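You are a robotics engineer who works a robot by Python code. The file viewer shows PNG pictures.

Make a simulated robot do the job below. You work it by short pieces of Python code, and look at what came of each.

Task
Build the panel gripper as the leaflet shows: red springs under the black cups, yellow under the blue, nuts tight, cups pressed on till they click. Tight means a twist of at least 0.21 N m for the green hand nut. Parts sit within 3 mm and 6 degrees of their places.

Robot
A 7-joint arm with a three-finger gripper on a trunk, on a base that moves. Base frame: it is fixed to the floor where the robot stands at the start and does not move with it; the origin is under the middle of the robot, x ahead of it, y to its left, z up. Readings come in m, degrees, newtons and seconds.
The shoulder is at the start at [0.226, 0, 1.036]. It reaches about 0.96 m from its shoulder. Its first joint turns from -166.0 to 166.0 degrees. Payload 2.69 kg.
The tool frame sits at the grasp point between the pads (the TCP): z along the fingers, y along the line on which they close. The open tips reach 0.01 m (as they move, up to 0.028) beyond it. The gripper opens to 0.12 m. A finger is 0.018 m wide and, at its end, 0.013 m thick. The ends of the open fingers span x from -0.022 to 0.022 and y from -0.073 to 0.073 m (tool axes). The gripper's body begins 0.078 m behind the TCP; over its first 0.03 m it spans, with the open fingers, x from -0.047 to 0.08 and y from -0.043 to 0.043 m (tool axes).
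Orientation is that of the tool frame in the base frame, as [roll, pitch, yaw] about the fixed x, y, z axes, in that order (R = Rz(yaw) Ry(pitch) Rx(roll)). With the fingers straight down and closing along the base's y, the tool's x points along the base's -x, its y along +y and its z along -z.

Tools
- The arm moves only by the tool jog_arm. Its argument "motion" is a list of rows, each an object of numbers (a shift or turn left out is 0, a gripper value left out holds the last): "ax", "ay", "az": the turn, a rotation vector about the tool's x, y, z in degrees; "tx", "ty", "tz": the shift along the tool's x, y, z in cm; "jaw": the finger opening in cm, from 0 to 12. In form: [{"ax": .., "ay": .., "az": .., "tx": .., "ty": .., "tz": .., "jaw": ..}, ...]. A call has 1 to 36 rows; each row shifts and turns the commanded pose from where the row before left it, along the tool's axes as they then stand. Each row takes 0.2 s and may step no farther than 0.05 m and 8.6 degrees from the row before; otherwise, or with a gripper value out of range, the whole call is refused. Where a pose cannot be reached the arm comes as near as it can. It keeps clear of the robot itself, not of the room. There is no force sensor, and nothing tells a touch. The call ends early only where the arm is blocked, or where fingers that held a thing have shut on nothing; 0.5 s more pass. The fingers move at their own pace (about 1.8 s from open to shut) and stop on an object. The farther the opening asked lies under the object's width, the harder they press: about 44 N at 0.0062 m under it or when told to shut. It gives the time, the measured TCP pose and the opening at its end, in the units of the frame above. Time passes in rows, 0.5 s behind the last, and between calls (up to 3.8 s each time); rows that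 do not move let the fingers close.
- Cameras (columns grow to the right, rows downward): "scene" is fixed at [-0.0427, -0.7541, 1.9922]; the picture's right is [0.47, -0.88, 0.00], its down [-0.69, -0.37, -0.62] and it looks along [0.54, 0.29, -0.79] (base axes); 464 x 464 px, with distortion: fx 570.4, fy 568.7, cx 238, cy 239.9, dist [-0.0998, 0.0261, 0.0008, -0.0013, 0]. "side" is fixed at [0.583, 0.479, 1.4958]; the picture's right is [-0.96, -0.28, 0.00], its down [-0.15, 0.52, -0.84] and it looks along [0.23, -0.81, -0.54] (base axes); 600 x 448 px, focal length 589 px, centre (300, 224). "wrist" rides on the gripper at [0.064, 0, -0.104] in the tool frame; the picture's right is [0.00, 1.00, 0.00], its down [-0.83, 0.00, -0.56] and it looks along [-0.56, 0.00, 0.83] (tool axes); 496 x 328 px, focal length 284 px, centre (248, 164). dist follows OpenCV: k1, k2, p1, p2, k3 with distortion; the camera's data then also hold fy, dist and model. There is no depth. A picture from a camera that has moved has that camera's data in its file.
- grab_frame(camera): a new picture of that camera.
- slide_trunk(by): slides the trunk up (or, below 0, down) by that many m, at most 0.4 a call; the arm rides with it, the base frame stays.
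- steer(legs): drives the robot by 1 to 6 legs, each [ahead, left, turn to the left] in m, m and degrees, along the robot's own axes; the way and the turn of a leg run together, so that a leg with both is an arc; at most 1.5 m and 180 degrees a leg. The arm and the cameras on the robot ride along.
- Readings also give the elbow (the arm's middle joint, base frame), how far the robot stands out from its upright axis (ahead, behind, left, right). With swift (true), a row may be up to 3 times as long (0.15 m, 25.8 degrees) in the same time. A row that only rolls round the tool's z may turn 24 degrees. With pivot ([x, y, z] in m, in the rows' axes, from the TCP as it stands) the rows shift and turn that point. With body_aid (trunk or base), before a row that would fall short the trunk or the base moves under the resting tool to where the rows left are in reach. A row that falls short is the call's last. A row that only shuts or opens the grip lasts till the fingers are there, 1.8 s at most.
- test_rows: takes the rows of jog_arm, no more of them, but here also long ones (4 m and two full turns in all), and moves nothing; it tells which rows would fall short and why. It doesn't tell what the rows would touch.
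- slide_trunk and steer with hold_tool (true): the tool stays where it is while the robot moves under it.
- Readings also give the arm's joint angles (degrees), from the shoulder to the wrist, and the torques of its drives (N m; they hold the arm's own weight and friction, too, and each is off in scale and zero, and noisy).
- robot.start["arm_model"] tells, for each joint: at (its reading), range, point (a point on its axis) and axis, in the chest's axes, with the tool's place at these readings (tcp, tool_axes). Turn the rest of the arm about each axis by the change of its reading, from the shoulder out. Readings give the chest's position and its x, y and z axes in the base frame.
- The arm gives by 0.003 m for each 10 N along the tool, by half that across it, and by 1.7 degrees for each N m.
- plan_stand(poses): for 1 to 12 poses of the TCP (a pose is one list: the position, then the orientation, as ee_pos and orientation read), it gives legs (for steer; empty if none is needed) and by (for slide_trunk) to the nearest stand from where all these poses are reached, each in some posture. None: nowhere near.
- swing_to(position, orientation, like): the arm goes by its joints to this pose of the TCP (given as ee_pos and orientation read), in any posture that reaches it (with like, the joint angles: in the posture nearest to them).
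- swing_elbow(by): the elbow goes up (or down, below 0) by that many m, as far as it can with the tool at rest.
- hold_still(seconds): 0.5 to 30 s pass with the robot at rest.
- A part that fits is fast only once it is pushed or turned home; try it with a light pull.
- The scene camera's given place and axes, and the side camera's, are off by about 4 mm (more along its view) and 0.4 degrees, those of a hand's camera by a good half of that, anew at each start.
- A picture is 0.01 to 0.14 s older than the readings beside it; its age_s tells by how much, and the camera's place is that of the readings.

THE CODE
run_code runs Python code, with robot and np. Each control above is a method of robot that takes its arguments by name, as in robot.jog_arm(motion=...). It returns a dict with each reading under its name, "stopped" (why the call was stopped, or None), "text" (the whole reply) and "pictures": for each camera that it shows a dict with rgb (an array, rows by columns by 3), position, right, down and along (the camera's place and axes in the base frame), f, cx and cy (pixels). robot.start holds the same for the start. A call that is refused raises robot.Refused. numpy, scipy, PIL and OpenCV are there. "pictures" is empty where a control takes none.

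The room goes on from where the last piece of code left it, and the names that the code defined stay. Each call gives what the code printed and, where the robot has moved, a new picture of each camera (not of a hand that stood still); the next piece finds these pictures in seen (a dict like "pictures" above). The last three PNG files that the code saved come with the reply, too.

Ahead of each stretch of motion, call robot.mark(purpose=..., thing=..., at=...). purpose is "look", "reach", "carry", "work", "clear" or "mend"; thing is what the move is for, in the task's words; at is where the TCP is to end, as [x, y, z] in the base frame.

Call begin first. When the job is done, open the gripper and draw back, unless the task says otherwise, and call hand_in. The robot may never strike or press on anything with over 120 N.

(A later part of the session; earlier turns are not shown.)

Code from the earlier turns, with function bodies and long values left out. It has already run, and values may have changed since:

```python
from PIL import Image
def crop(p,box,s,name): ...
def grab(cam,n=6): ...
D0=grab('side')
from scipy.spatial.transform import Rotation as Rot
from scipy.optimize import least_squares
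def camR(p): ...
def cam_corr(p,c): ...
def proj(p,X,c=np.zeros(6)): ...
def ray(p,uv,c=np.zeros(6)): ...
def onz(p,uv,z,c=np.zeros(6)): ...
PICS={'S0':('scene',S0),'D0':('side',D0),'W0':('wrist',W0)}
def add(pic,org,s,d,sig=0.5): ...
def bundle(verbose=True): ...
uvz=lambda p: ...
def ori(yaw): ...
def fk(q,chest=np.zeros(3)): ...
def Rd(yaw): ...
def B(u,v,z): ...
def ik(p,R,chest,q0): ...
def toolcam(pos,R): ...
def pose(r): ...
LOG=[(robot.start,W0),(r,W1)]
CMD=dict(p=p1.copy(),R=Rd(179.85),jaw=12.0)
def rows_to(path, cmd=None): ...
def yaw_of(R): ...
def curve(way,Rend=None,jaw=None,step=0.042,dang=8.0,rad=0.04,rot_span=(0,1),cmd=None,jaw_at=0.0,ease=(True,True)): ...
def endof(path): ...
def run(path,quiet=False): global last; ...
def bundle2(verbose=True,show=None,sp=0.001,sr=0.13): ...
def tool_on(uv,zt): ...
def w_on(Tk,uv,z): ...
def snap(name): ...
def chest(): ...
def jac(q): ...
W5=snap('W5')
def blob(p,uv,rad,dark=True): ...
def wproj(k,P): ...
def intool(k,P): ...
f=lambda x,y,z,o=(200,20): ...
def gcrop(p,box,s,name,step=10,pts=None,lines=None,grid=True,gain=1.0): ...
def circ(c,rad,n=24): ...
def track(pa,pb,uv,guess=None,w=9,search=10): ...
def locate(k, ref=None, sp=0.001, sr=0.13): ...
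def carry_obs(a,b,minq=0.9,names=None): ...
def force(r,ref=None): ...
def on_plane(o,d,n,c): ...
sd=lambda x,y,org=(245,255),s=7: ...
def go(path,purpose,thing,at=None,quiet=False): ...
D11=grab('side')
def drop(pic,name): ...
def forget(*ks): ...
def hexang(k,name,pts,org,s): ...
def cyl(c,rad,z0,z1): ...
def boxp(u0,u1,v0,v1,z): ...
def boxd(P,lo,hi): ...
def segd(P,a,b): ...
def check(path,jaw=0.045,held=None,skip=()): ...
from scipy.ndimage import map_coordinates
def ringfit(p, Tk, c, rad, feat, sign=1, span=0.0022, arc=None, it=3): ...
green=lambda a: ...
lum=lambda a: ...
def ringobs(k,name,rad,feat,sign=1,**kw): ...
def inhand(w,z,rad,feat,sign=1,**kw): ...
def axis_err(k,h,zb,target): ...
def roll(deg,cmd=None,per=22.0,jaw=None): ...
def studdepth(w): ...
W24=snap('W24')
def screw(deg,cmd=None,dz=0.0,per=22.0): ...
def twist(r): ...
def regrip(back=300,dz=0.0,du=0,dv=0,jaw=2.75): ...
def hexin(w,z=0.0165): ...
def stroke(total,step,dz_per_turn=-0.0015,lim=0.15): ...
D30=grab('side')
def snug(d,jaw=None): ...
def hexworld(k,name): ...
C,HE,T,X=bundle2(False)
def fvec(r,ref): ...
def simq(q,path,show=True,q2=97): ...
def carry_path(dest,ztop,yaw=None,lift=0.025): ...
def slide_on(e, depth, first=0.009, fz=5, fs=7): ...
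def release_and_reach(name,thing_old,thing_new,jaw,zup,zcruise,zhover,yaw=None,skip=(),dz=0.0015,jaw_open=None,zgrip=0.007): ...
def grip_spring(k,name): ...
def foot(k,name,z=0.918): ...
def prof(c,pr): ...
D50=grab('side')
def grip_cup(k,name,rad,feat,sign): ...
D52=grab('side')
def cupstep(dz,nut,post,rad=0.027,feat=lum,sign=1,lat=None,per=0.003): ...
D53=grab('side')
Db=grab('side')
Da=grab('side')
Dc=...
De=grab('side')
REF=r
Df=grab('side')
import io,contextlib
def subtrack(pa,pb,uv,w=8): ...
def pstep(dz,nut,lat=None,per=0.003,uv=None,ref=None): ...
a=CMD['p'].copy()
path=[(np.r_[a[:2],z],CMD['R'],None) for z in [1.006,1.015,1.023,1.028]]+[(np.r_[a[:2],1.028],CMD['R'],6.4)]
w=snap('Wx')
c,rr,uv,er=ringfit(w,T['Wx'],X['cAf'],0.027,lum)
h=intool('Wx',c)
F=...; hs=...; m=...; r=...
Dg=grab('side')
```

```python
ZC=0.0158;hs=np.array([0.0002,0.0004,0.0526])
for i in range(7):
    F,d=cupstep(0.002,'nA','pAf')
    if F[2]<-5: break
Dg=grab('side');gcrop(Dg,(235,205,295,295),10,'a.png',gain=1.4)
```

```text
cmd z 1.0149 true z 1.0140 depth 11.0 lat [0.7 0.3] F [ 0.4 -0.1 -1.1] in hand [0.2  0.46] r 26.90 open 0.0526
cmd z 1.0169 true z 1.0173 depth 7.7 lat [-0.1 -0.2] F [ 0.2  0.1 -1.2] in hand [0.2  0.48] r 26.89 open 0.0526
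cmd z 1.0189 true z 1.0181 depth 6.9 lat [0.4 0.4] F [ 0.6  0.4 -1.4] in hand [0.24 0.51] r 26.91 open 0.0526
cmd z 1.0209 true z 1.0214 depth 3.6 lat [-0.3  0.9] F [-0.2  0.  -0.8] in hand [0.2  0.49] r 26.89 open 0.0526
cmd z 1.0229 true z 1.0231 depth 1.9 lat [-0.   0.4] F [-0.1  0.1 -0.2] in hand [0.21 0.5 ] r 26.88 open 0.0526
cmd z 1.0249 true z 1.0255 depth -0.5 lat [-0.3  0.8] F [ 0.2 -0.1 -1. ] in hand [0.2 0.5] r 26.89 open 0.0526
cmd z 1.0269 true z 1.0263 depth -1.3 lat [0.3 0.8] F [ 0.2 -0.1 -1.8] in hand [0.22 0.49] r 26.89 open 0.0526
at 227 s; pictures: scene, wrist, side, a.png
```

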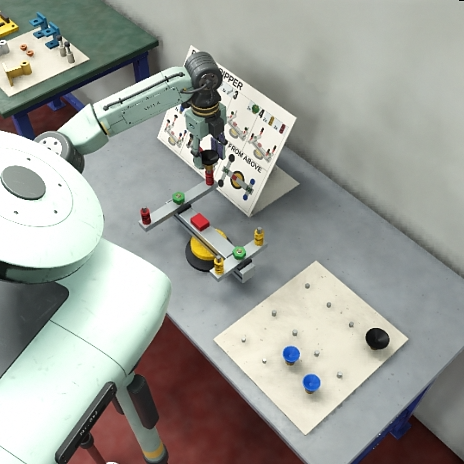

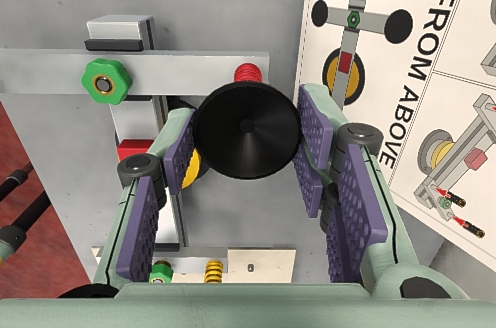

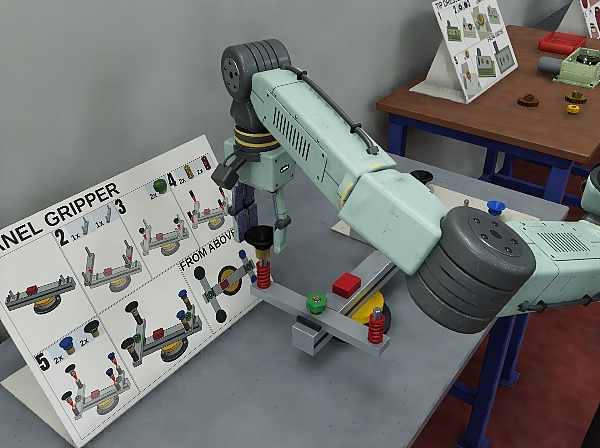

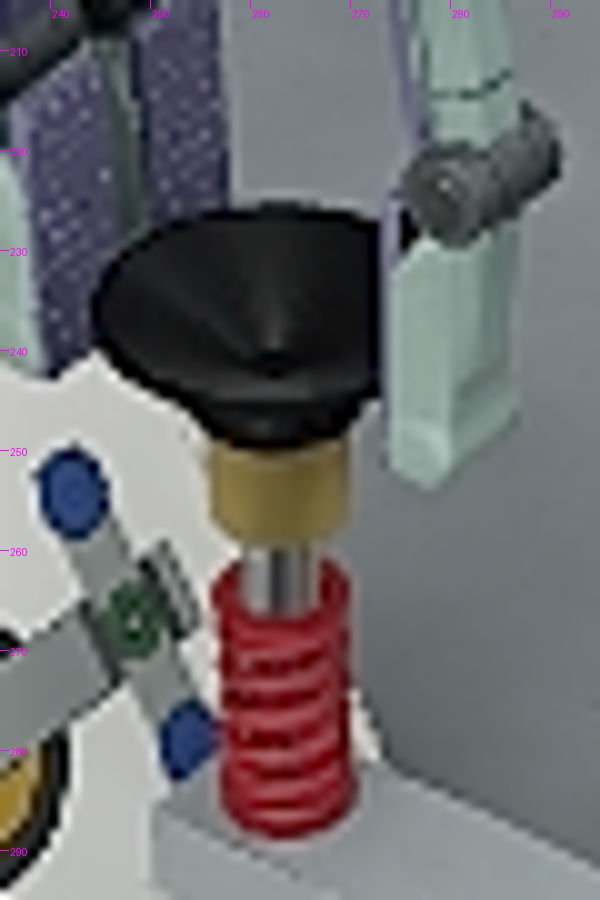

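```python
def rowprof(p,v0,v1,f,u0=252,u1=274):
    a=p['rgb'][v0:v1,u0:u1].astype(float).mean(0);return f(a)
brass=lambda a:(a[...,1]-a[...,2])
for n,p,v in [('D53',D53,260),('Db',Db,260),('De',De,260),('Df',Df,260),('Dc(lifted)',Dc,259),('Dg(clear)',Dg,252),('D52',D52,252)]:
    w=rowprof(p,v,v+4,brass);l=rowprof(p,v,v+4,lambda a:a[...,2]);print(n,w.round().astype(int).tolist(),'\n    ',l.round().astype(int).tolist())
for n,p in [('D50',D50),('D11',D11),('D30',D30),('Dg',Dg)]: print(n,rowprof(p,258 if n!='Dg' else 260,260 if n!='Dg' else 261,lambda a:a[...,2]).round().astype(int).tolist())
ims=[]
for p in (D50,D53,Db,De,Df,Dc,Dg):
    gcrop(p,(252,250,275,292),9,'t.png',gain=1.6,pts=proj(D0,circ(X['pAf']*[1,1,0]+[0,0,0.958],0.0106,12),C['side']));ims.append(np.array(Image.open('t.png')))
Image.fromarray(np.hstack(ims)).save('a.png')
gcrop(W5,(370,185,496,290),9,'b.png');gcrop(W24,(255,220,330,290),12,'c.png')
```

```text
D53 [3, 4, 6, 14, 28, 41, 44, 42, 38, 36, 34, 33, 34, 33, 34, 35, 33, 23, 10, 1, -2, -2] 
     [85, 134, 171, 177, 38, 48, 40, 34, 26, 26, 26, 26, 25, 26, 28, 32, 38, 47, 79, 83, 86, 87]
Db [3, 4, 6, 13, 28, 40, 44, 42, 38, 35, 33, 33, 34, 36, 37, 36, 32, 23, 9, 0, -2, -3] 
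     [85, 134, 172, 179, 30, 54, 39, 34, 30, 29, 30, 28, 29, 34, 36, 34, 30, 43, 76, 82, 86, 84]
De [2, 4, 6, 13, 26, 37, 41, 40, 38, 35, 34, 33, 34, 36, 38, 38, 36, 26, 12, 1, -4, -3] 
     [85, 133, 172, 178, 24, 41, 35, 34, 31, 30, 28, 28, 28, 31, 35, 30, 30, 46, 79, 83, 88, 90]
Df [2, 4, 5, 13, 26, 38, 43, 42, 38, 36, 34, 34, 35, 37, 39, 40, 38, 29, 14, 2, -2, -3] 
     [86, 135, 173, 183, 25, 47, 38, 35, 32, 30, 30, 30, 31, 36, 36, 35, 33, 52, 81, 79, 86, 87]
Dc(lifted) [2, 4, 7, 16, 31, 43, 46, 43, 39, 36, 34, 34, 34, 36, 36, 36, 34, 24, 10, 0, -3, -2] 
     [102, 162, 167, 165, 47, 44, 41, 36, 28, 27, 26, 27, 29, 31, 27, 28, 34, 50, 82, 86, 87, 97]
Dg(clear) [5, 5, 8, 18, 34, 45, 46, 44, 41, 38, 35, 34, 33, 34, 36, 37, 34, 24, 8, 0, -3, -3] 
     [168, 169, 174, 147, 48, 45, 38, 36, 32, 29, 28, 26, 23, 24, 27, 32, 37, 43, 86, 92, 94, 92]
D52 [4, 6, 14, 28, 40, 44, 42, 39, 36, 34, 34, 33, 32, 32, 32, 30, 25, 14, 4, -2, -3, -2] 
     [164, 164, 174, 64, 43, 37, 33, 29, 28, 27, 27, 26, 27, 28, 24, 24, 32, 62, 90, 92, 93, 88]
D50 [190, 186, 182, 184, 184, 192, 172, 32, 140, 232, 144, 176, 178, 31, 91, 88, 91, 93, 93, 94, 94, 94]
D11 [194, 190, 188, 188, 190, 198, 183, 18, 134, 244, 144, 178, 176, 27, 86, 93, 92, 92, 93, 94, 96, 96]
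D30 [184, 182, 178, 180, 180, 188, 170, 14, 130, 239, 134, 158, 153, 20, 99, 93, 93, 93, 94, 94, 96, 96]
Dg [122, 175, 164, 163, 164, 176, 208, 81, 132, 104, 17, 33, 62, 32, 74, 70, 95, 92, 89, 89, 89, 88]
at 227 s; pictures: a.png, b.png, c.png
```

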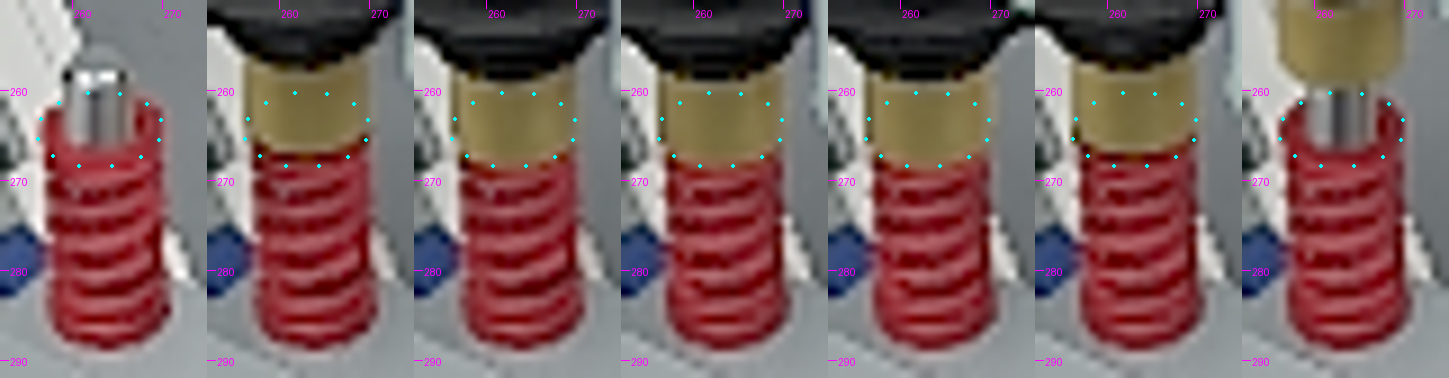

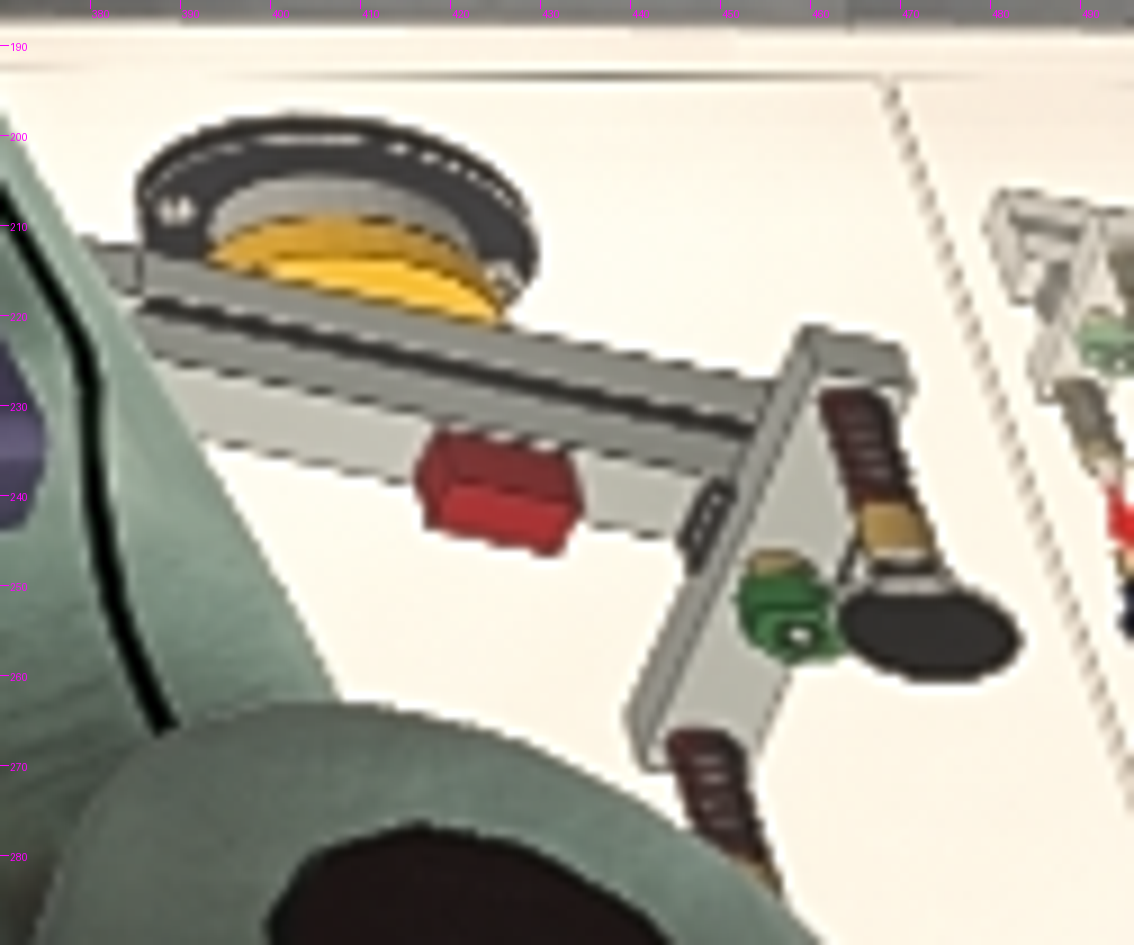

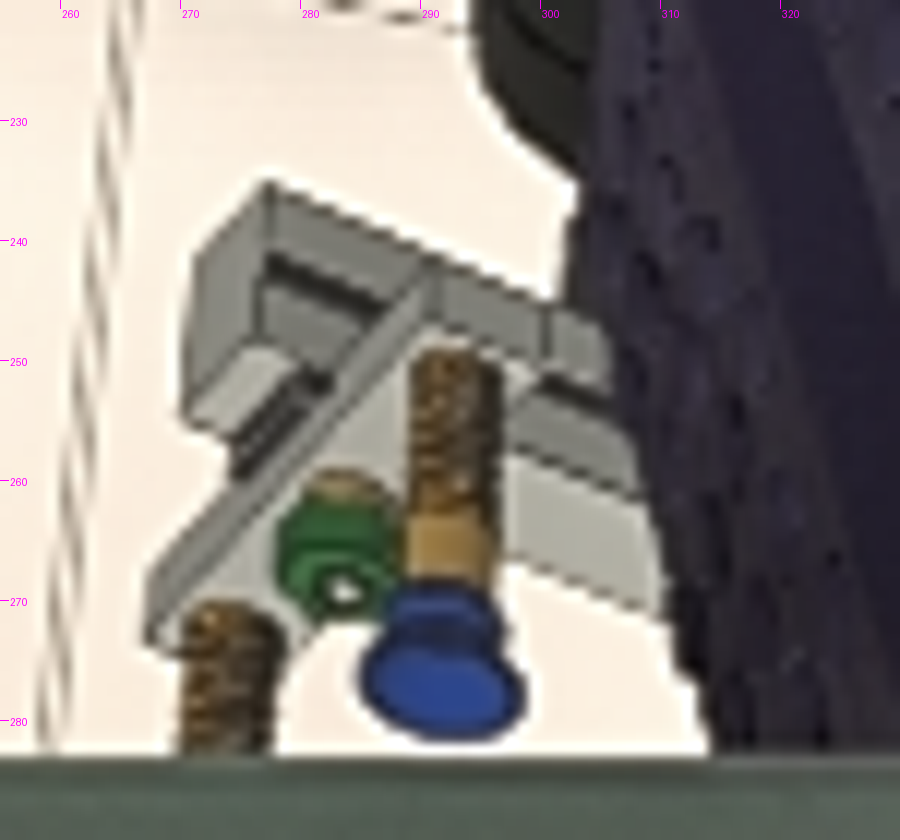

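```python
def cupz(p,u0=260,u1=266,v0=240,v1=266):
    g=p['rgb'][v0:v1,u0:u1,1].astype(float).mean(1);j=np.diff(g).argmax()
    lo=g[j-3:j-1].mean();hi=g[j+4:j+6].mean();seg=g[j-1:j+4]
    d=np.clip(np.diff(g)[j-2:j+3],0,None);return v0+1+(d*np.arange(j-2,j+3)).sum()/d.sum()
def cupx(p,v):
    w=rowprof(p,int(v)+2,int(v)+6,brass);d=np.diff(w);i=d[:9].argmax();j=12+d[12:].argmin()
    a=np.clip(d[max(0,i-2):i+3],0,None);b=np.clip(-d[j-2:j+3],0,None)
    return 253+((a*np.arange(max(0,i-2),i+3)).sum()/a.sum()+(b*np.arange(j-2,j+3)).sum()/b.sum())/2
z0=cupz(Db);x0=cupx(Db,z0)
def cupmm(p):
    v=cupz(p);return round((z0-v)/0.515,2),round(-(cupx(p,v)-x0+(z0-v)*0.05)*1.56,2)
for n,p in [('D52',D52),('D53',D53),('Db',Db),('Da',Da),('Dc',Dc),('De',De),('Df',Df),('Dg',Dg)]: print(n,cupmm(p))
def probe(z,lat=None,per=0.003):
    a=CMD['p']+(0 if lat is None else lat);dz=z-a[2];n=max(1,int(np.ceil(abs(dz)/per)))
    r=run([(a+[0,0,dz*(i+1)/n],CMD['R'],None) for i in range(n)],quiet=True)
    F=fvec(r,REF);m=cupmm(grab('side',8));print('cmd %.4f'%z,'cup height, side',m,'cmd-cup %.2f'%((z-1.01)*1000-m[0]),'F',uvz(F).round(1),'tw %.2f'%twist(r));return F,m
a=CMD['p']+B(0.0003,0.0004,0)
r=run([(np.r_[a[:2],z],CMD['R'],None) for z in [1.035,1.045,1.05]],quiet=True)
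for z,per in [(1.027,0.008),(1.017,.003),(1.0145,.003),(1.013,.003),(1.012,.003),(1.011,.003),(1.010,.003),(1.009,.003),(1.007,.003)]: probe(z,per=per)
```

```text
D52 (np.float64(15.59), np.float64(0.57))
D53 (np.float64(2.15), np.float64(-0.08))
Db (np.float64(0.0), np.float64(-0.0))
Da (np.float64(1.93), np.float64(0.29))
Dc (np.float64(1.91), np.float64(-0.05))
De (np.float64(-0.0), np.float64(-0.17))
Df (np.float64(-0.03), np.float64(-0.24))
Dg (np.float64(16.57), np.float64(-0.47))
cmd 1.0270 cup height, side (np.float64(15.64), np.float64(0.86)) cmd-cup 1.36 F [-0.1 -0.2 -0.3] tw -0.03
cmd 1.0170 cup height, side (np.float64(6.07), np.float64(0.08)) cmd-cup 0.93 F [-0.2  0.1  0.3] tw -0.05
cmd 1.0145 cup height, side (np.float64(3.85), np.float64(0.09)) cmd-cup 0.65 F [ 0.5 -0.3 -0.7] tw 0.01
cmd 1.0130 cup height, side (np.float64(2.45), np.float64(0.08)) cmd-cup 0.55 F [ 0.2 -0.5  0.3] tw -0.05
cmd 1.0120 cup height, side (np.float64(1.0), np.float64(0.16)) cmd-cup 1.00 F [ 0.1 -0.2  0.1] tw -0.03
cmd 1.0110 cup height, side (np.float64(0.28), np.float64(0.22)) cmd-cup 0.72 F [-0.  -0.2 -0.3] tw -0.04
cmd 1.0100 cup height, side (np.float64(-0.26), np.float64(0.17)) cmd-cup 0.26 F [ 0.  -0.1  2.6] tw -0.03
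cmd 1.0090 cup height, side (np.float64(-0.75), np.float64(0.08)) cmd-cup -0.25 F [ 0.4 -0.1  1.4] tw 0.01
cmd 1.0070 cup height, side (np.float64(-0.66), np.float64(0.18)) cmd-cup -2.34 F [0.1 0.4 9.3] tw -0.03
at 233 s; pictures: scene, wrist, side
```

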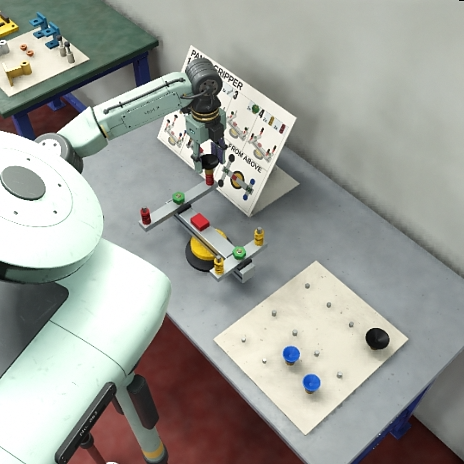

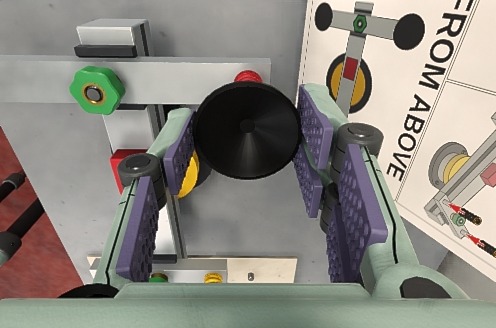

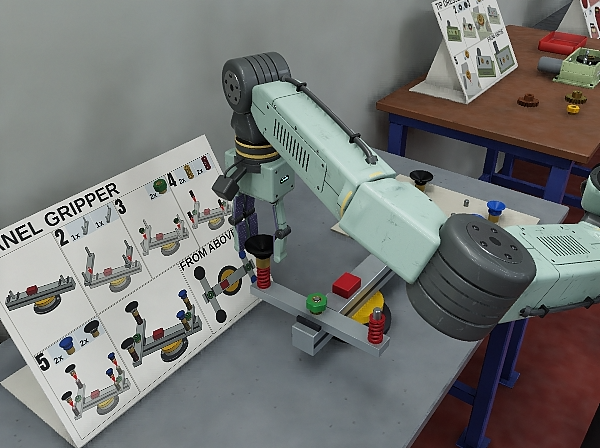

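```python
probe(1.000);Dh=grab('side',8)
probe(1.0085);F,m0=probe(1.010)
for z in (1.0106,1.0112,1.0118):
    F,m=probe(z)
    if m[0]>m0[0]+0.7: break
gcrop(Dh,(235,205,295,295),10,'a.png',gain=1.4);gcrop(grab('side',8),(235,205,295,295),10,'b.png',gain=1.4)
```

```text
cmd 1.0000 cup height, side (np.float64(-0.04), np.float64(0.32)) cmd-cup -9.96 F [ 1.   1.2 23. ] tw 0.03
cmd 1.0085 cup height, side (np.float64(-0.03), np.float64(0.24)) cmd-cup -1.47 F [1.  0.6 3.6] tw 0.04
cmd 1.0100 cup height, side (np.float64(-0.05), np.float64(0.25)) cmd-cup 0.05 F [0.9 0.5 1.1] tw 0.02
cmd 1.0106 cup height, side (np.float64(-0.03), np.float64(0.24)) cmd-cup 0.63 F [ 0.5  0.2 -0.4] tw 0.06
cmd 1.0112 cup height, side (np.float64(0.03), np.float64(0.2)) cmd-cup 1.17 F [-0.1  0.  -0.1] tw -0.05
cmd 1.0118 cup height, side (np.float64(0.16), np.float64(0.21)) cmd-cup 1.64 F [ 0.3  0.1 -1.4] tw 0.02
at 236 s; pictures: scene, wrist, side, a.png, b.png
```

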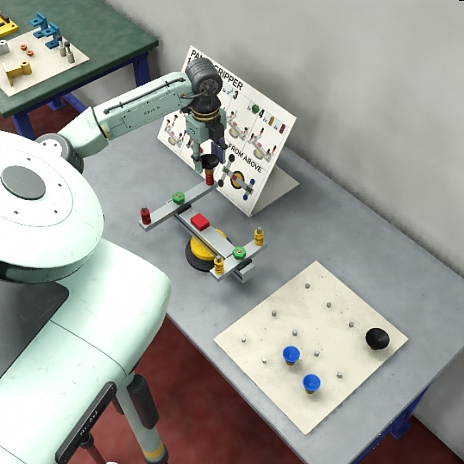

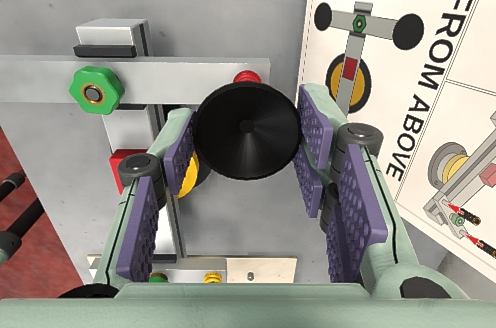

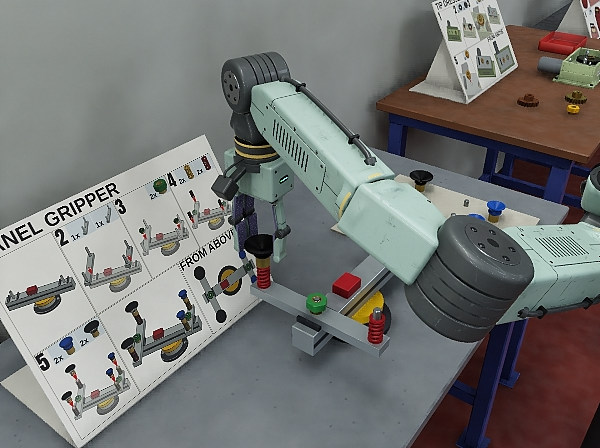

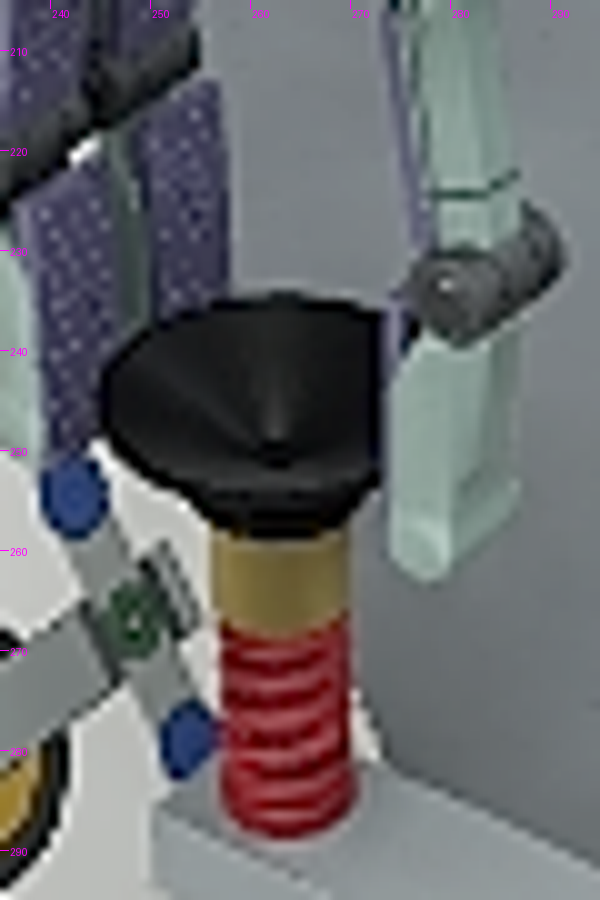

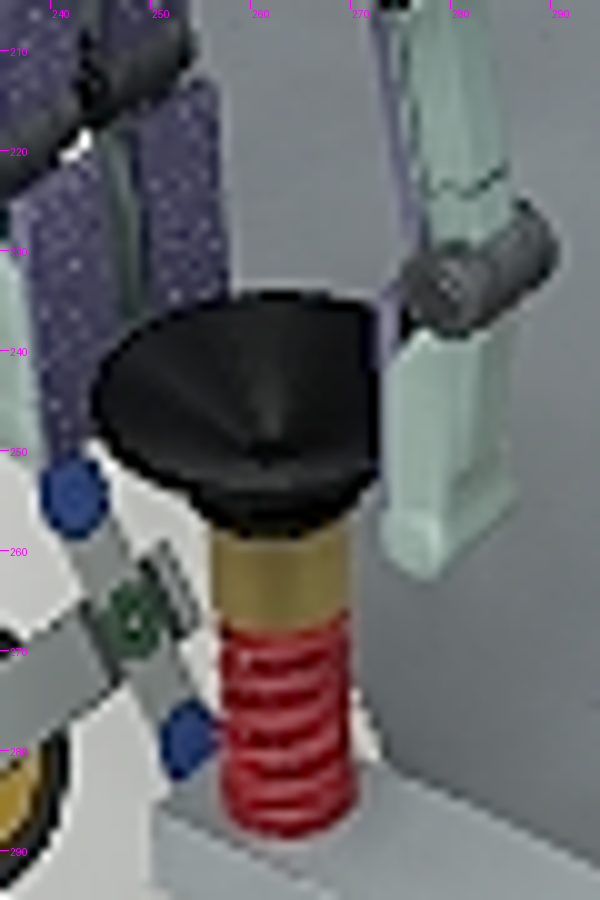

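```python
s=grab('side',4);w=grab('wrist',4);sc=grab('scene',4)
from PIL import Image
Image.fromarray(np.clip(s['rgb'],0,255).astype(np.uint8)).resize((1200,896),Image.BICUBIC).save('a.png')
Image.fromarray(np.clip(w['rgb'],0,255).astype(np.uint8)).resize((992,656),Image.BICUBIC).save('b.png')
Image.fromarray(np.clip(sc['rgb'],0,255).astype(np.uint8)).resize((928,928),Image.BICUBIC).save('c.png')
```

```text
at 236 s; pictures: a.png, b.png, c.png
```

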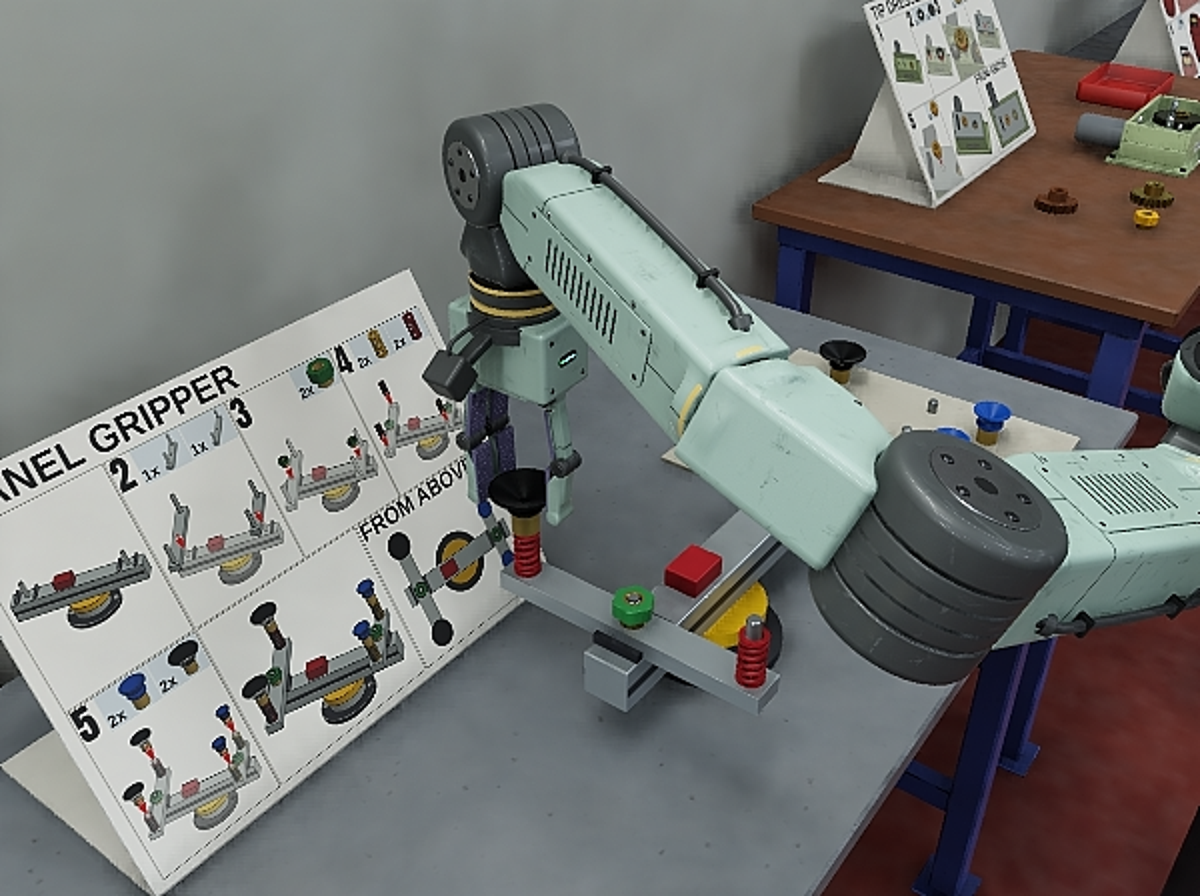

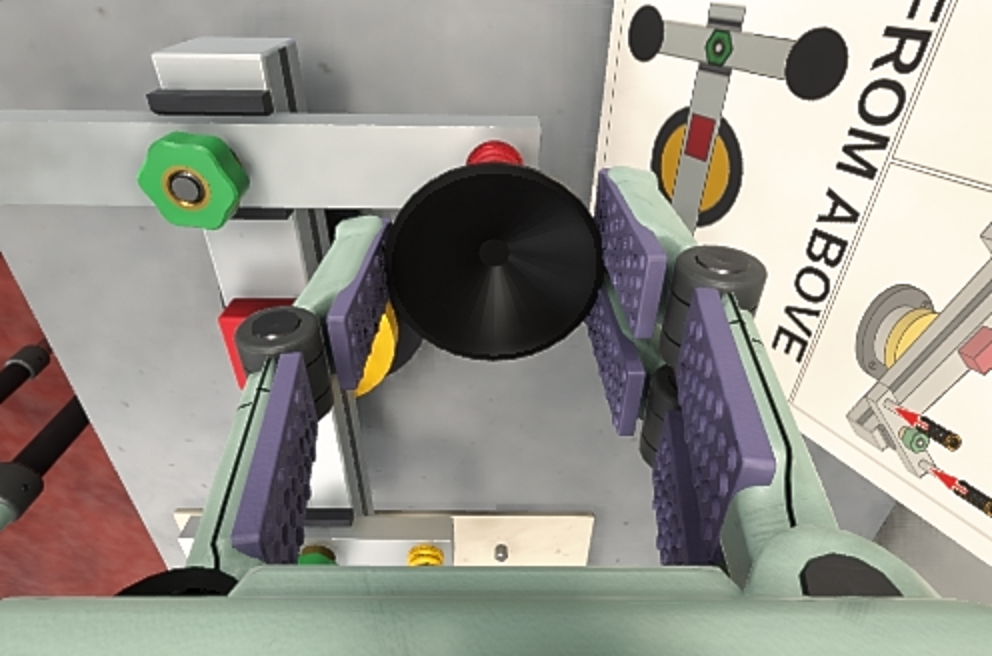

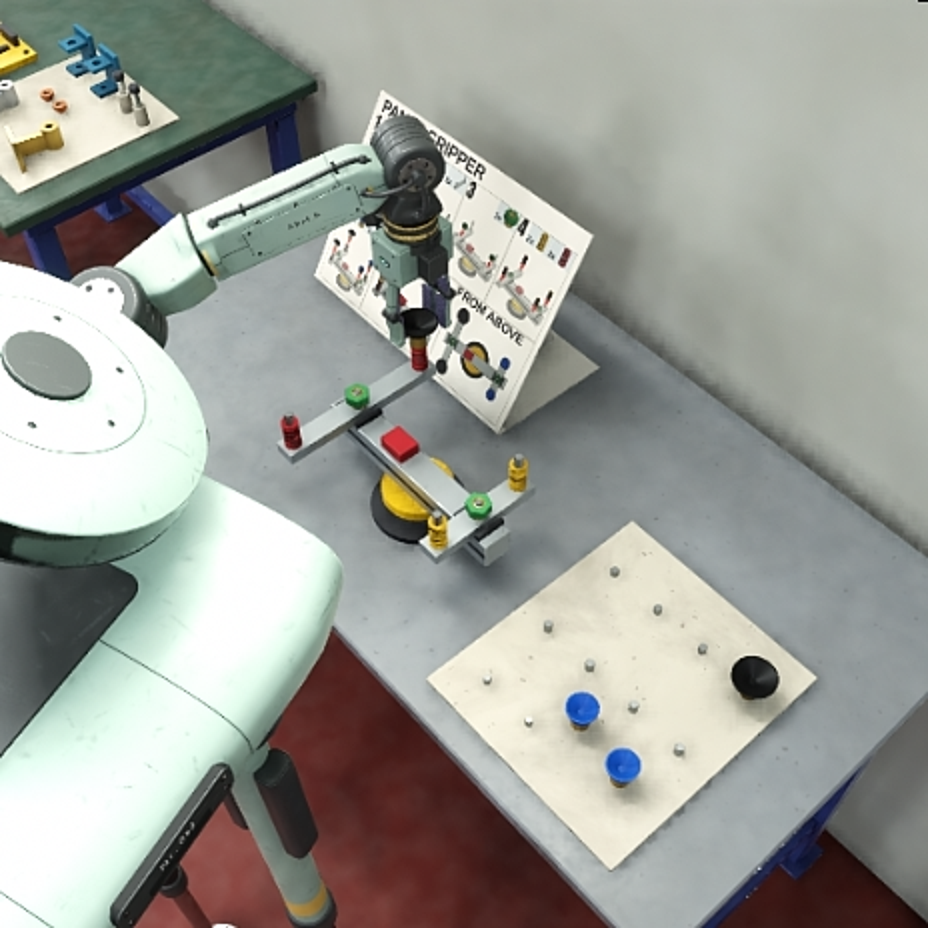

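```python
robot.mark(purpose='work',thing='black cup: light pull to check the click',at=[float(CMD['p'][0]),float(CMD['p'][1]),1.0142])
for z in [1.0126,1.0134,1.0142]:
    F,m=probe(z)
    if m[0]>1.0: break
gcrop(grab('side',8),(225,215,305,305),10,'a.png',gain=1.5)
```

```text
cmd 1.0126 cup height, side (np.float64(1.5), np.float64(0.28)) cmd-cup 1.10 F [0.2 0.1 0.2] tw 0.04
at 237 s; pictures: scene, wrist, side, a.png
```

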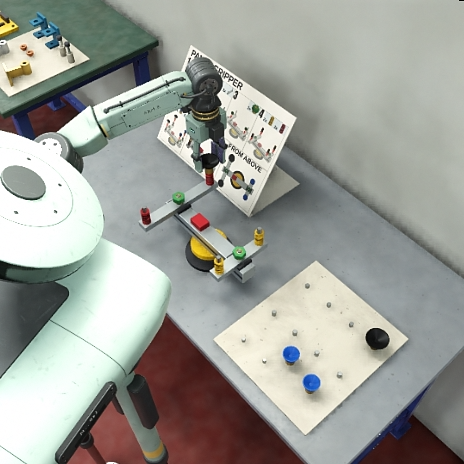

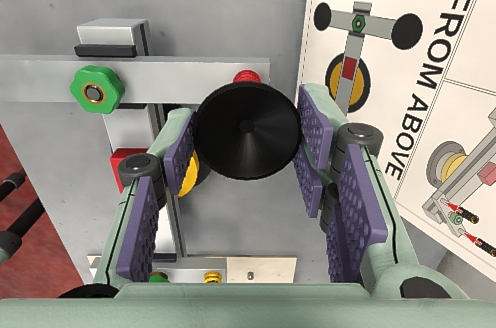

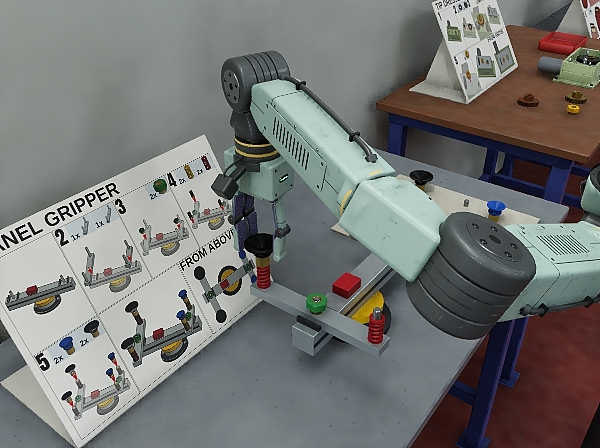

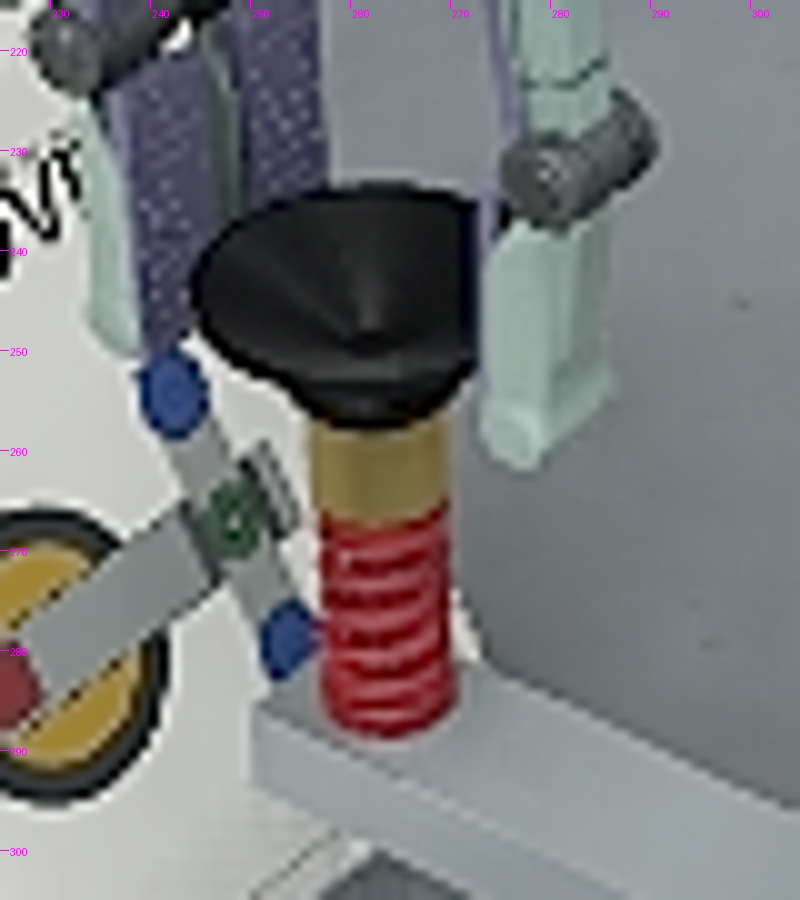

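```python
iref=[i for i,(r,w) in enumerate(LOG) if r is REF]
print(iref,len(LOG))
for i in range(len(LOG)-52,len(LOG)):
    r,w=LOG[i]
    print(i,r.get('time'),'uvz',(uvz(np.array(r['ee_pos']))*1000).round(1),r['orientation'],'open',r['opening'],'F',uvz(fvec(r,REF)).round(1),'tw %.2f'%twist(r))
```

```text
[107] 139
87 None uvz [847.4 107.1 965.8] [179.8, -0.3, 70.0] open 0.02 F [0.1 4.3 9.9] tw -0.05
88 None uvz [ 848.3  105.5 1013.8] [-179.9, 0.2, 69.9] open 0.0359 F [-0.1 -0.3  1.3] tw -0.03
89 None uvz [ 856.3 -321.   898.8] [-179.9, -0.1, 70.0] open 0.0685 F [ 0.2 -0.   0.3] tw 0.06
90 None uvz [ 854.4 -321.5  875.7] [-179.9, -0.1, 70.0] open 0.0527 F [ 0.1  0.1 -0.3] tw 0.04
91 None uvz [ 847.5  107.1 1025.2] [-179.9, -0.2, 69.9] open 0.0527 F [ 0.5 -0.3 -1. ] tw -0.05
92 None uvz [ 846.4  106.6 1020. ] [179.9, -0.2, 69.9] open 0.0527 F [1.1 0.1 1.9] tw 0.03
93 None uvz [ 847.3  107.5 1011.5] [-179.8, -0.1, 69.9] open 0.0527 F [ 0.3  0.2 -0.5] tw -0.01
94 None uvz [ 847.2  107.7 1010.8] [-179.8, -0.2, 70.0] open 0.0527 F [0.  0.  4.7] tw -0.01
95 None uvz [ 847.2  107.6 1010.8] [-180.0, -0.3, 69.9] open 0.0527 F [0.4 0.8 9.1] tw 0.05
96 None uvz [ 847.   107.5 1010.7] [179.8, -0.3, 70.0] open 0.0527 F [ 1.2  1.8 21.4] tw -0.05
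97 None uvz [ 847.3  107.7 1010.8] [-179.9, -0.1, 70.0] open 0.0527 F [ 0.5 -0.2  3.5] tw -0.04
98 None uvz [ 846.5  108.  1013.5] [-179.9, 0.0, 70.0] open 0.0527 F [-0.3 -0.5 -1. ] tw -0.03
99 None uvz [ 848.5  108.1 1015.1] [-179.9, 0.0, 70.0] open 0.0527 F [ 0.1 -0.3 -1.5] tw 0.02
100 None uvz [ 846.9  107.3 1009.6] [179.9, -0.3, 70.1] open 0.0527 F [-0.   2.3 17.7] tw -0.01
101 None uvz [ 846.9  107.3 1009.3] [179.6, -0.4, 70.0] open 0.0527 F [ 1.5  2.1 25.2] tw -0.09
102 None uvz [ 846.5  106.7 1006.9] [179.4, -0.4, 70.2] open 0.0527 F [-0.   0.8 27.7] tw 0.09
103 None uvz [ 847.3  106.4 1006.6] [-179.9, -0.2, 70.0] open 0.0527 F [ 0.2  0.3 -1.6] tw 0.04
104 None uvz [ 847.7  106.9 1007.8] [-179.9, -0.2, 70.0] open 0.0527 F [ 0.1  0.1 -1. ] tw 0.01
105 None uvz [ 847.1  107.8 1011.4] [180.0, -0.1, 70.0] open 0.0527 F [ 1.3 -0.4 -0.8] tw 0.02
106 None uvz [ 847.3  107.8 1006.4] [179.7, -0.1, 70.0] open 0.0527 F [2.4 0.8 2. ] tw -0.03
107 None uvz [ 847.2  106.2 1029. ] [-180.0, 0.3, 69.9] open 0.0402 F [ 0.  0. -0.] tw 0.03
108 None uvz [ 847.9  106.8 1024.5] [179.4, 0.1, 70.0] open 0.0413 F [ 1.1  1.6 30.5] tw -0.05
109 None uvz [ 847.6  106.6 1024.3] [179.2, -0.2, 70.1] open 0.0416 F [ 0.6  0.6 44.3] tw -0.06
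110 None uvz [ 847.8  106.6 1024.3] [179.1, -0.2, 70.1] open 0.0412 F [ 0.4  1.  53.5] tw 0.02
111 None uvz [ 847.8  109.5 1028.1] [180.0, 0.1, 70.0] open 0.0642 F [-0.3 -0.1  0.3] tw 0.00
112 None uvz [ 847.3  107.8 1010.5] [179.9, 0.0, 70.0] open 0.0526 F [0.9 0.1 1.2] tw 0.02
113 None uvz [ 847.5  107.8 1010.6] [180.0, 0.1, 70.0] open 0.0526 F [ 0.4  0.  -1.6] tw -0.04
114 None uvz [ 847.1  109.  1013.1] [179.9, 0.1, 70.0] open 0.0526 F [ 0.5  0.1 -1.8] tw 0.02
115 None uvz [ 845.9  107.2 1014.3] [179.9, 0.1, 70.0] open 0.0526 F [ 0.4 -0.1 -1.1] tw 0.03
116 None uvz [ 847.3  107.5 1019.1] [179.9, 0.1, 70.0] open 0.0526 F [ 0.2  0.1 -1.2] tw 0.05
117 None uvz [ 846.3  107.2 1018.8] [180.0, 0.1, 70.0] open 0.0526 F [ 0.6  0.4 -1.4] tw 0.08
118 None uvz [ 847.9  107.  1021.8] [180.0, 0.0, 70.0] open 0.0526 F [-0.2  0.  -0.8] tw -0.05
119 None uvz [ 847.6  107.3 1022.7] [179.9, 0.0, 70.0] open 0.0526 F [-0.1  0.1 -0.2] tw 0.07
120 None uvz [ 846.5  108.1 1025.4] [179.9, 0.1, 70.0] open 0.0526 F [ 0.2 -0.1 -1. ] tw 0.02
121 None uvz [ 846.3  107.5 1026.9] [179.9, 0.1, 70.0] open 0.0526 F [ 0.2 -0.1 -1.8] tw 0.04
122 None uvz [ 847.9  107.7 1049.2] [180.0, 0.1, 70.0] open 0.0526 F [ 0.6  0.1 -1.9] tw 0.04
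123 None uvz [ 847.2  107.8 1026.3] [180.0, 0.1, 70.0] open 0.0526 F [-0.1 -0.2 -0.3] tw -0.03
124 None uvz [ 846.9  107.7 1015.7] [179.9, 0.0, 70.0] open 0.0526 F [-0.2  0.1  0.3] tw -0.05
125 None uvz [ 846.8  108.8 1013.3] [179.9, 0.1, 70.0] open 0.0526 F [ 0.5 -0.3 -0.7] tw 0.01
126 None uvz [ 846.8  108.8 1013.3] [179.9, 0.1, 70.0] open 0.0526 F [ 0.2 -0.5  0.3] tw -0.05
127 None uvz [ 846.7  107.9 1011.6] [179.9, 0.1, 70.0] open 0.0526 F [ 0.1 -0.2  0.1] tw -0.03
128 None uvz [ 847.6  107.9 1010.2] [180.0, 0.0, 70.0] open 0.0526 F [-0.  -0.2 -0.3] tw -0.04
129 None uvz [ 847.5  107.8 1010.1] [179.9, 0.1, 70.0] open 0.0526 F [ 0.  -0.1  2.6] tw -0.03
130 None uvz [ 847.5  107.8 1010.1] [179.9, 0.0, 70.0] open 0.0526 F [ 0.4 -0.1  1.4] tw 0.01
131 None uvz [ 847.4  107.7 1010.1] [179.9, 0.0, 70.0] open 0.0526 F [0.1 0.4 9.3] tw -0.03
132 None uvz [ 846.3  107.8 1009.8] [179.4, -0.1, 70.0] open 0.0526 F [ 1.   1.2 23. ] tw 0.03
133 None uvz [ 846.6  107.9 1009.9] [179.7, 0.1, 70.0] open 0.0526 F [1.  0.6 3.6] tw 0.04
134 None uvz [ 846.6  107.9 1009.9] [179.8, 0.1, 70.0] open 0.0526 F [0.9 0.5 1.1] tw 0.02
135 None uvz [ 846.6  107.9 1010. ] [180.0, 0.1, 70.0] open 0.0526 F [ 0.5  0.2 -0.4] tw 0.06
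136 None uvz [ 846.7  107.9 1010. ] [-179.9, 0.2, 70.0] open 0.0526 F [-0.1  0.  -0.1] tw -0.05
137 None uvz [ 847.8  108.  1011.2] [180.0, 0.2, 70.0] open 0.0526 F [ 0.3  0.1 -1.4] tw 0.02
138 None uvz [ 847.6  106.9 1012. ] [180.0, 0.1, 70.0] open 0.0526 F [0.2 0.1 0.2] tw 0.04
at 237 s; pictures: none, as the robot has not moved
```

```python
import io,contextlib
forget('Wx');wr=snap('Wx')
with contextlib.redirect_stdout(io.StringIO()):
    locate('Wx');ringobs('Wx','nA',0.008,green);locate('Wx')
Tr=T['Wx']
def ray(uv,Tk):
    d=np.array(HE['right'])*(uv[0]-HE['cx'])/HE['f']+np.array(HE['down'])*(uv[1]-HE['cy'])/HE['f']+np.array(HE['along'])
    return Tk[0]+Tk[1]@np.array(HE['position']),Tk[1]@d
nL=np.cross(X['L_br']-X['L_bl'],X['L_tr']-X['L_br'])
def hit(uv,z):
    o,d=ray(uv,Tr)
    return o+d*((z-o[2])/d[2] if z is not None else (X['L_br']-o)@nL/(d@nL))
FE=[((93,93),0.939),((269,59),0.918),((76,49),0.912),((135,48),0.912),((147,20),0.87),((78,27),0.902),((145,107),0.912),((116,150),0.919),
    ((360,24),None),((323,17),None),((395,20),None),((420,42),None),((351,68),None),((445,30),None),((432,68),None),((418,110),None),((400,165),None),((440,165),None),((458,230),None),((478,220),None),((212,277),0.958),((251,276),0.83),((295,258),0.8235)]
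P3=np.array([hit(uv,z) for uv,z in FE]);U0=np.array([f[0] for f in FE],float)
def fitpose(w,T0):
    Tk=T0
    for it in range(2):
        g=proj(HE,(P3-Tk[0])@Tk[1]);m=[track(wr,w,u,gg,w=8,search=5 if it==0 else 2) for u,gg in zip(U0,g)]
        U=np.array([a for a,b in m]);ok=np.array([b>0.85 for a,b in m])
        f=lambda x:(proj(HE,(P3[ok]-Tk[0]-x[:3]/1000)@(Rot.from_rotvec(x[3:]/200).as_matrix()@Tk[1]))-U[ok]).ravel()
        s=least_squares(f,np.zeros(6),loss='cauchy',f_scale=0.15);Tk=(Tk[0]+s.x[:3]/1000,Rot.from_rotvec(s.x[3:]/200).as_matrix()@Tk[1])
    return Tk,np.median(abs(s.fun)),ok.sum()
RES={}
for i in list(range(92,139)):
    r,w=LOG[i]
    if i==122: continue
    Tk,e,n=fitpose(w,pose(r))
    zr=max(Tk[0][2]-0.0158,0.9947) if not 107<=i<=111 else 0.9947
    c,rr,uv,e2=ringfit(w,Tk,[X['pAf'][0],X['pAf'][1],zr],0.027,lum)
    RES[i]=(Tk,c,rr)
    print(i,'tcp',(uvz(Tk[0])*1000).round(2),Rot.from_matrix(Tk[1]).as_euler('xyz',degrees=True).round(2)%360,'rim',(uvz(c)*1000).round(2),'r %.2f'%(rr*1000),'Fz %.0f'%fvec(r,REF)[2],'e %.2f %d'%(e,n))
```

```text
92 tcp [ 846.44  106.4  1019.83] [179.92 359.8   69.97] rim [ 846.82  107.19 1004.03] r 27.13 Fz 2 e 0.03 21
93 tcp [ 846.85  106.55 1011.98] [180.08 359.86  69.97] rim [847.13 107.3  996.18] r 27.15 Fz -1 e 0.02 23
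94 tcp [ 846.98  106.62 1009.5 ] [180.13 359.92  69.94] rim [847.19 107.89 994.7 ] r 26.97 Fz 5 e 0.02 22
95 tcp [ 846.96  106.49 1009.18] [180.14 359.81  70.  ] rim [847.2  107.98 994.7 ] r 26.88 Fz 9 e 0.01 21
96 tcp [ 846.69  106.38 1009.18] [179.86 359.73  70.  ] rim [847.06 107.86 994.7 ] r 26.84 Fz 21 e 0.03 21
97 tcp [ 847.02  106.7  1009.19] [180.16 359.93  69.97] rim [847.25 108.15 994.7 ] r 26.91 Fz 3 e 0.04 22
98 tcp [ 847.48  107.24 1011.79] [180.18 359.95  69.99] rim [847.75 107.95 995.99] r 27.19 Fz -1 e 0.01 23
99 tcp [ 847.36  107.29 1014.41] [180.1  359.96  70.  ] rim [847.66 108.02 998.61] r 27.20 Fz -2 e 0.01 22
100 tcp [ 846.79  106.46 1009.18] [179.91 359.76  69.99] rim [847.15 107.92 994.7 ] r 26.85 Fz 18 e 0.03 21
101 tcp [ 846.8   106.42 1008.94] [179.62 359.6   70.  ] rim [847.2  107.94 994.7 ] r 26.88 Fz 25 e 0.01 21
102 tcp [ 846.96  106.75 1005.81] [179.39 359.74  70.21] rim [847.42 107.86 994.7 ] r 26.83 Fz 28 e 0.05 21
103 tcp [ 847.63  106.87 1006.02] [180.07 359.98  69.99] rim [847.76 107.28 994.7 ] r 27.21 Fz -2 e 0.02 21
104 tcp [ 847.7   106.87 1007.13] [180.02 359.99  70.  ] rim [847.85 106.65 994.7 ] r 27.48 Fz -1 e 0.02 21
105 tcp [ 847.01  107.4  1011.66] [179.88 359.95  70.  ] rim [847.43 106.79 995.86] r 26.93 Fz -1 e 0.02 23
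106 tcp [ 847.01  107.36 1005.33] [179.81   0.02  70.03] rim [847.27 108.06 994.7 ] r 27.01 Fz 2 e 0.04 21
107 tcp [ 846.95  106.46 1028.  ] [179.99   0.26  70.  ] rim [847.34 108.11 994.7 ] r 26.85 Fz -0 e 0.16 21
108 tcp [ 846.91  107.13 1024.07] [179.36   0.03  70.06] rim [847.14 108.08 994.7 ] r 26.82 Fz 31 e 0.15 21
109 tcp [ 846.51  106.95 1023.92] [179.13 359.78  70.05] rim [847.18 107.96 994.7 ] r 26.80 Fz 44 e 0.12 21
110 tcp [ 846.76  106.87 1023.84] [179.06 359.68  70.06] rim [847.28 108.02 994.7 ] r 26.75 Fz 54 e 0.11 21
111 tcp [ 847.94  109.01 1027.44] [179.97   0.12  70.05] rim [847.25 108.04 994.7 ] r 26.81 Fz 0 e 0.11 20
112 tcp [ 846.63  107.58 1010.07] [179.91   0.09  70.  ] rim [847.07 108.02 994.7 ] r 26.85 Fz 1 e 0.03 23
113 tcp [ 846.72  107.66 1010.41] [180.     0.11  70.01] rim [847.1  107.91 994.7 ] r 26.91 Fz -2 e 0.01 23
114 tcp [ 846.56  107.65 1011.85] [179.9    0.1   70.03] rim [846.98 107.87 996.05] r 26.93 Fz -2 e 0.08 23
115 tcp [ 846.73  107.9  1013.99] [179.94   0.13  70.02] rim [847.11 108.08 998.19] r 26.93 Fz -1 e 0.04 22
116 tcp [ 846.71  107.79 1015.91] [179.9    0.06  70.04] rim [ 847.14  108.   1000.11] r 26.91 Fz -1 e 0.02 21
117 tcp [ 846.55  107.41 1017.65] [179.84 359.99  70.02] rim [ 847.02  107.67 1001.85] r 26.90 Fz -1 e 0.02 21
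118 tcp [ 847.05  106.97 1020.63] [179.91   0.1   69.99] rim [ 847.5   107.19 1004.83] r 26.90 Fz -1 e 0.13 21
119 tcp [ 846.89  107.19 1022.04] [179.94   0.09  70.  ] rim [ 847.33  107.42 1006.24] r 26.90 Fz -0 e 0.08 21
120 tcp [ 847.08  106.77 1024.33] [179.93   0.05  69.98] rim [ 847.55  106.99 1008.53] r 26.89 Fz -1 e 0.14 21
121 tcp [ 846.89  107.15 1026.01] [179.87   0.09  70.01] rim [ 847.36  107.36 1010.21] r 26.89 Fz -2 e 0.12 21
123 tcp [ 847.19  108.32 1025.66] [179.93   0.02  70.02] rim [ 847.65  108.57 1009.86] r 26.88 Fz -0 e 0.13 21
124 tcp [ 847.38  107.45 1016.17] [179.91   0.05  70.01] rim [ 847.83  107.67 1000.37] r 26.90 Fz 0 e 0.03 21
125 tcp [ 846.9   107.64 1013.95] [179.9    0.06  70.02] rim [847.33 107.88 998.15] r 26.92 Fz -1 e 0.02 22
126 tcp [ 846.68  107.86 1013.38] [179.85   0.06  70.03] rim [847.12 108.09 997.58] r 26.92 Fz 0 e 0.02 23
127 tcp [ 846.82  107.85 1011.8 ] [179.93   0.03  70.02] rim [847.25 108.1  996.  ] r 26.92 Fz 0 e 0.02 23
128 tcp [ 846.94  107.97 1010.91] [179.96   0.1   70.01] rim [847.35 108.18 995.11] r 26.92 Fz -0 e 0.02 23
129 tcp [ 846.91  107.99 1010.24] [179.95   0.09  70.01] rim [847.32 108.33 994.7 ] r 26.86 Fz 3 e 0.02 23
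130 tcp [ 846.89  107.92 1010.14] [179.94   0.06  70.01] rim [847.32 108.35 994.7 ] r 26.83 Fz 1 e 0.03 23
131 tcp [ 846.79  107.82 1010.09] [179.91   0.02  70.02] rim [847.23 108.3  994.7 ] r 26.83 Fz 9 e 0.01 22
132 tcp [ 846.67  107.5  1009.78] [179.48 359.86  70.05] rim [847.22 108.09 994.7 ] r 26.83 Fz 23 e 0.01 21
133 tcp [ 847.12  107.85 1009.63] [179.6  359.96  70.05] rim [847.64 108.31 994.7 ] r 26.86 Fz 4 e 0.02 22
134 tcp [ 847.24  107.84 1009.69] [179.73 359.98  70.05] rim [847.69 108.27 994.7 ] r 26.89 Fz 1 e 0.01 22
135 tcp [ 847.37  107.92 1009.73] [179.87   0.04  70.02] rim [847.77 108.32 994.7 ] r 26.90 Fz -0 e 0.04 22
136 tcp [ 847.28  107.89 1009.74] [179.94   0.06  70.02] rim [847.65 108.3  994.7 ] r 26.90 Fz -0 e 0.05 22
137 tcp [ 847.29  108.03 1010.14] [179.93   0.13  70.02] rim [847.67 108.18 994.7 ] r 27.00 Fz -1 e 0.04 23
138 tcp [ 847.53  108.01 1011.58] [179.95   0.06  70.02] rim [847.89 107.97 995.78] r 27.07 Fz 0 e 0.00 23
at 237 s; pictures: none, as the robot has not moved
```

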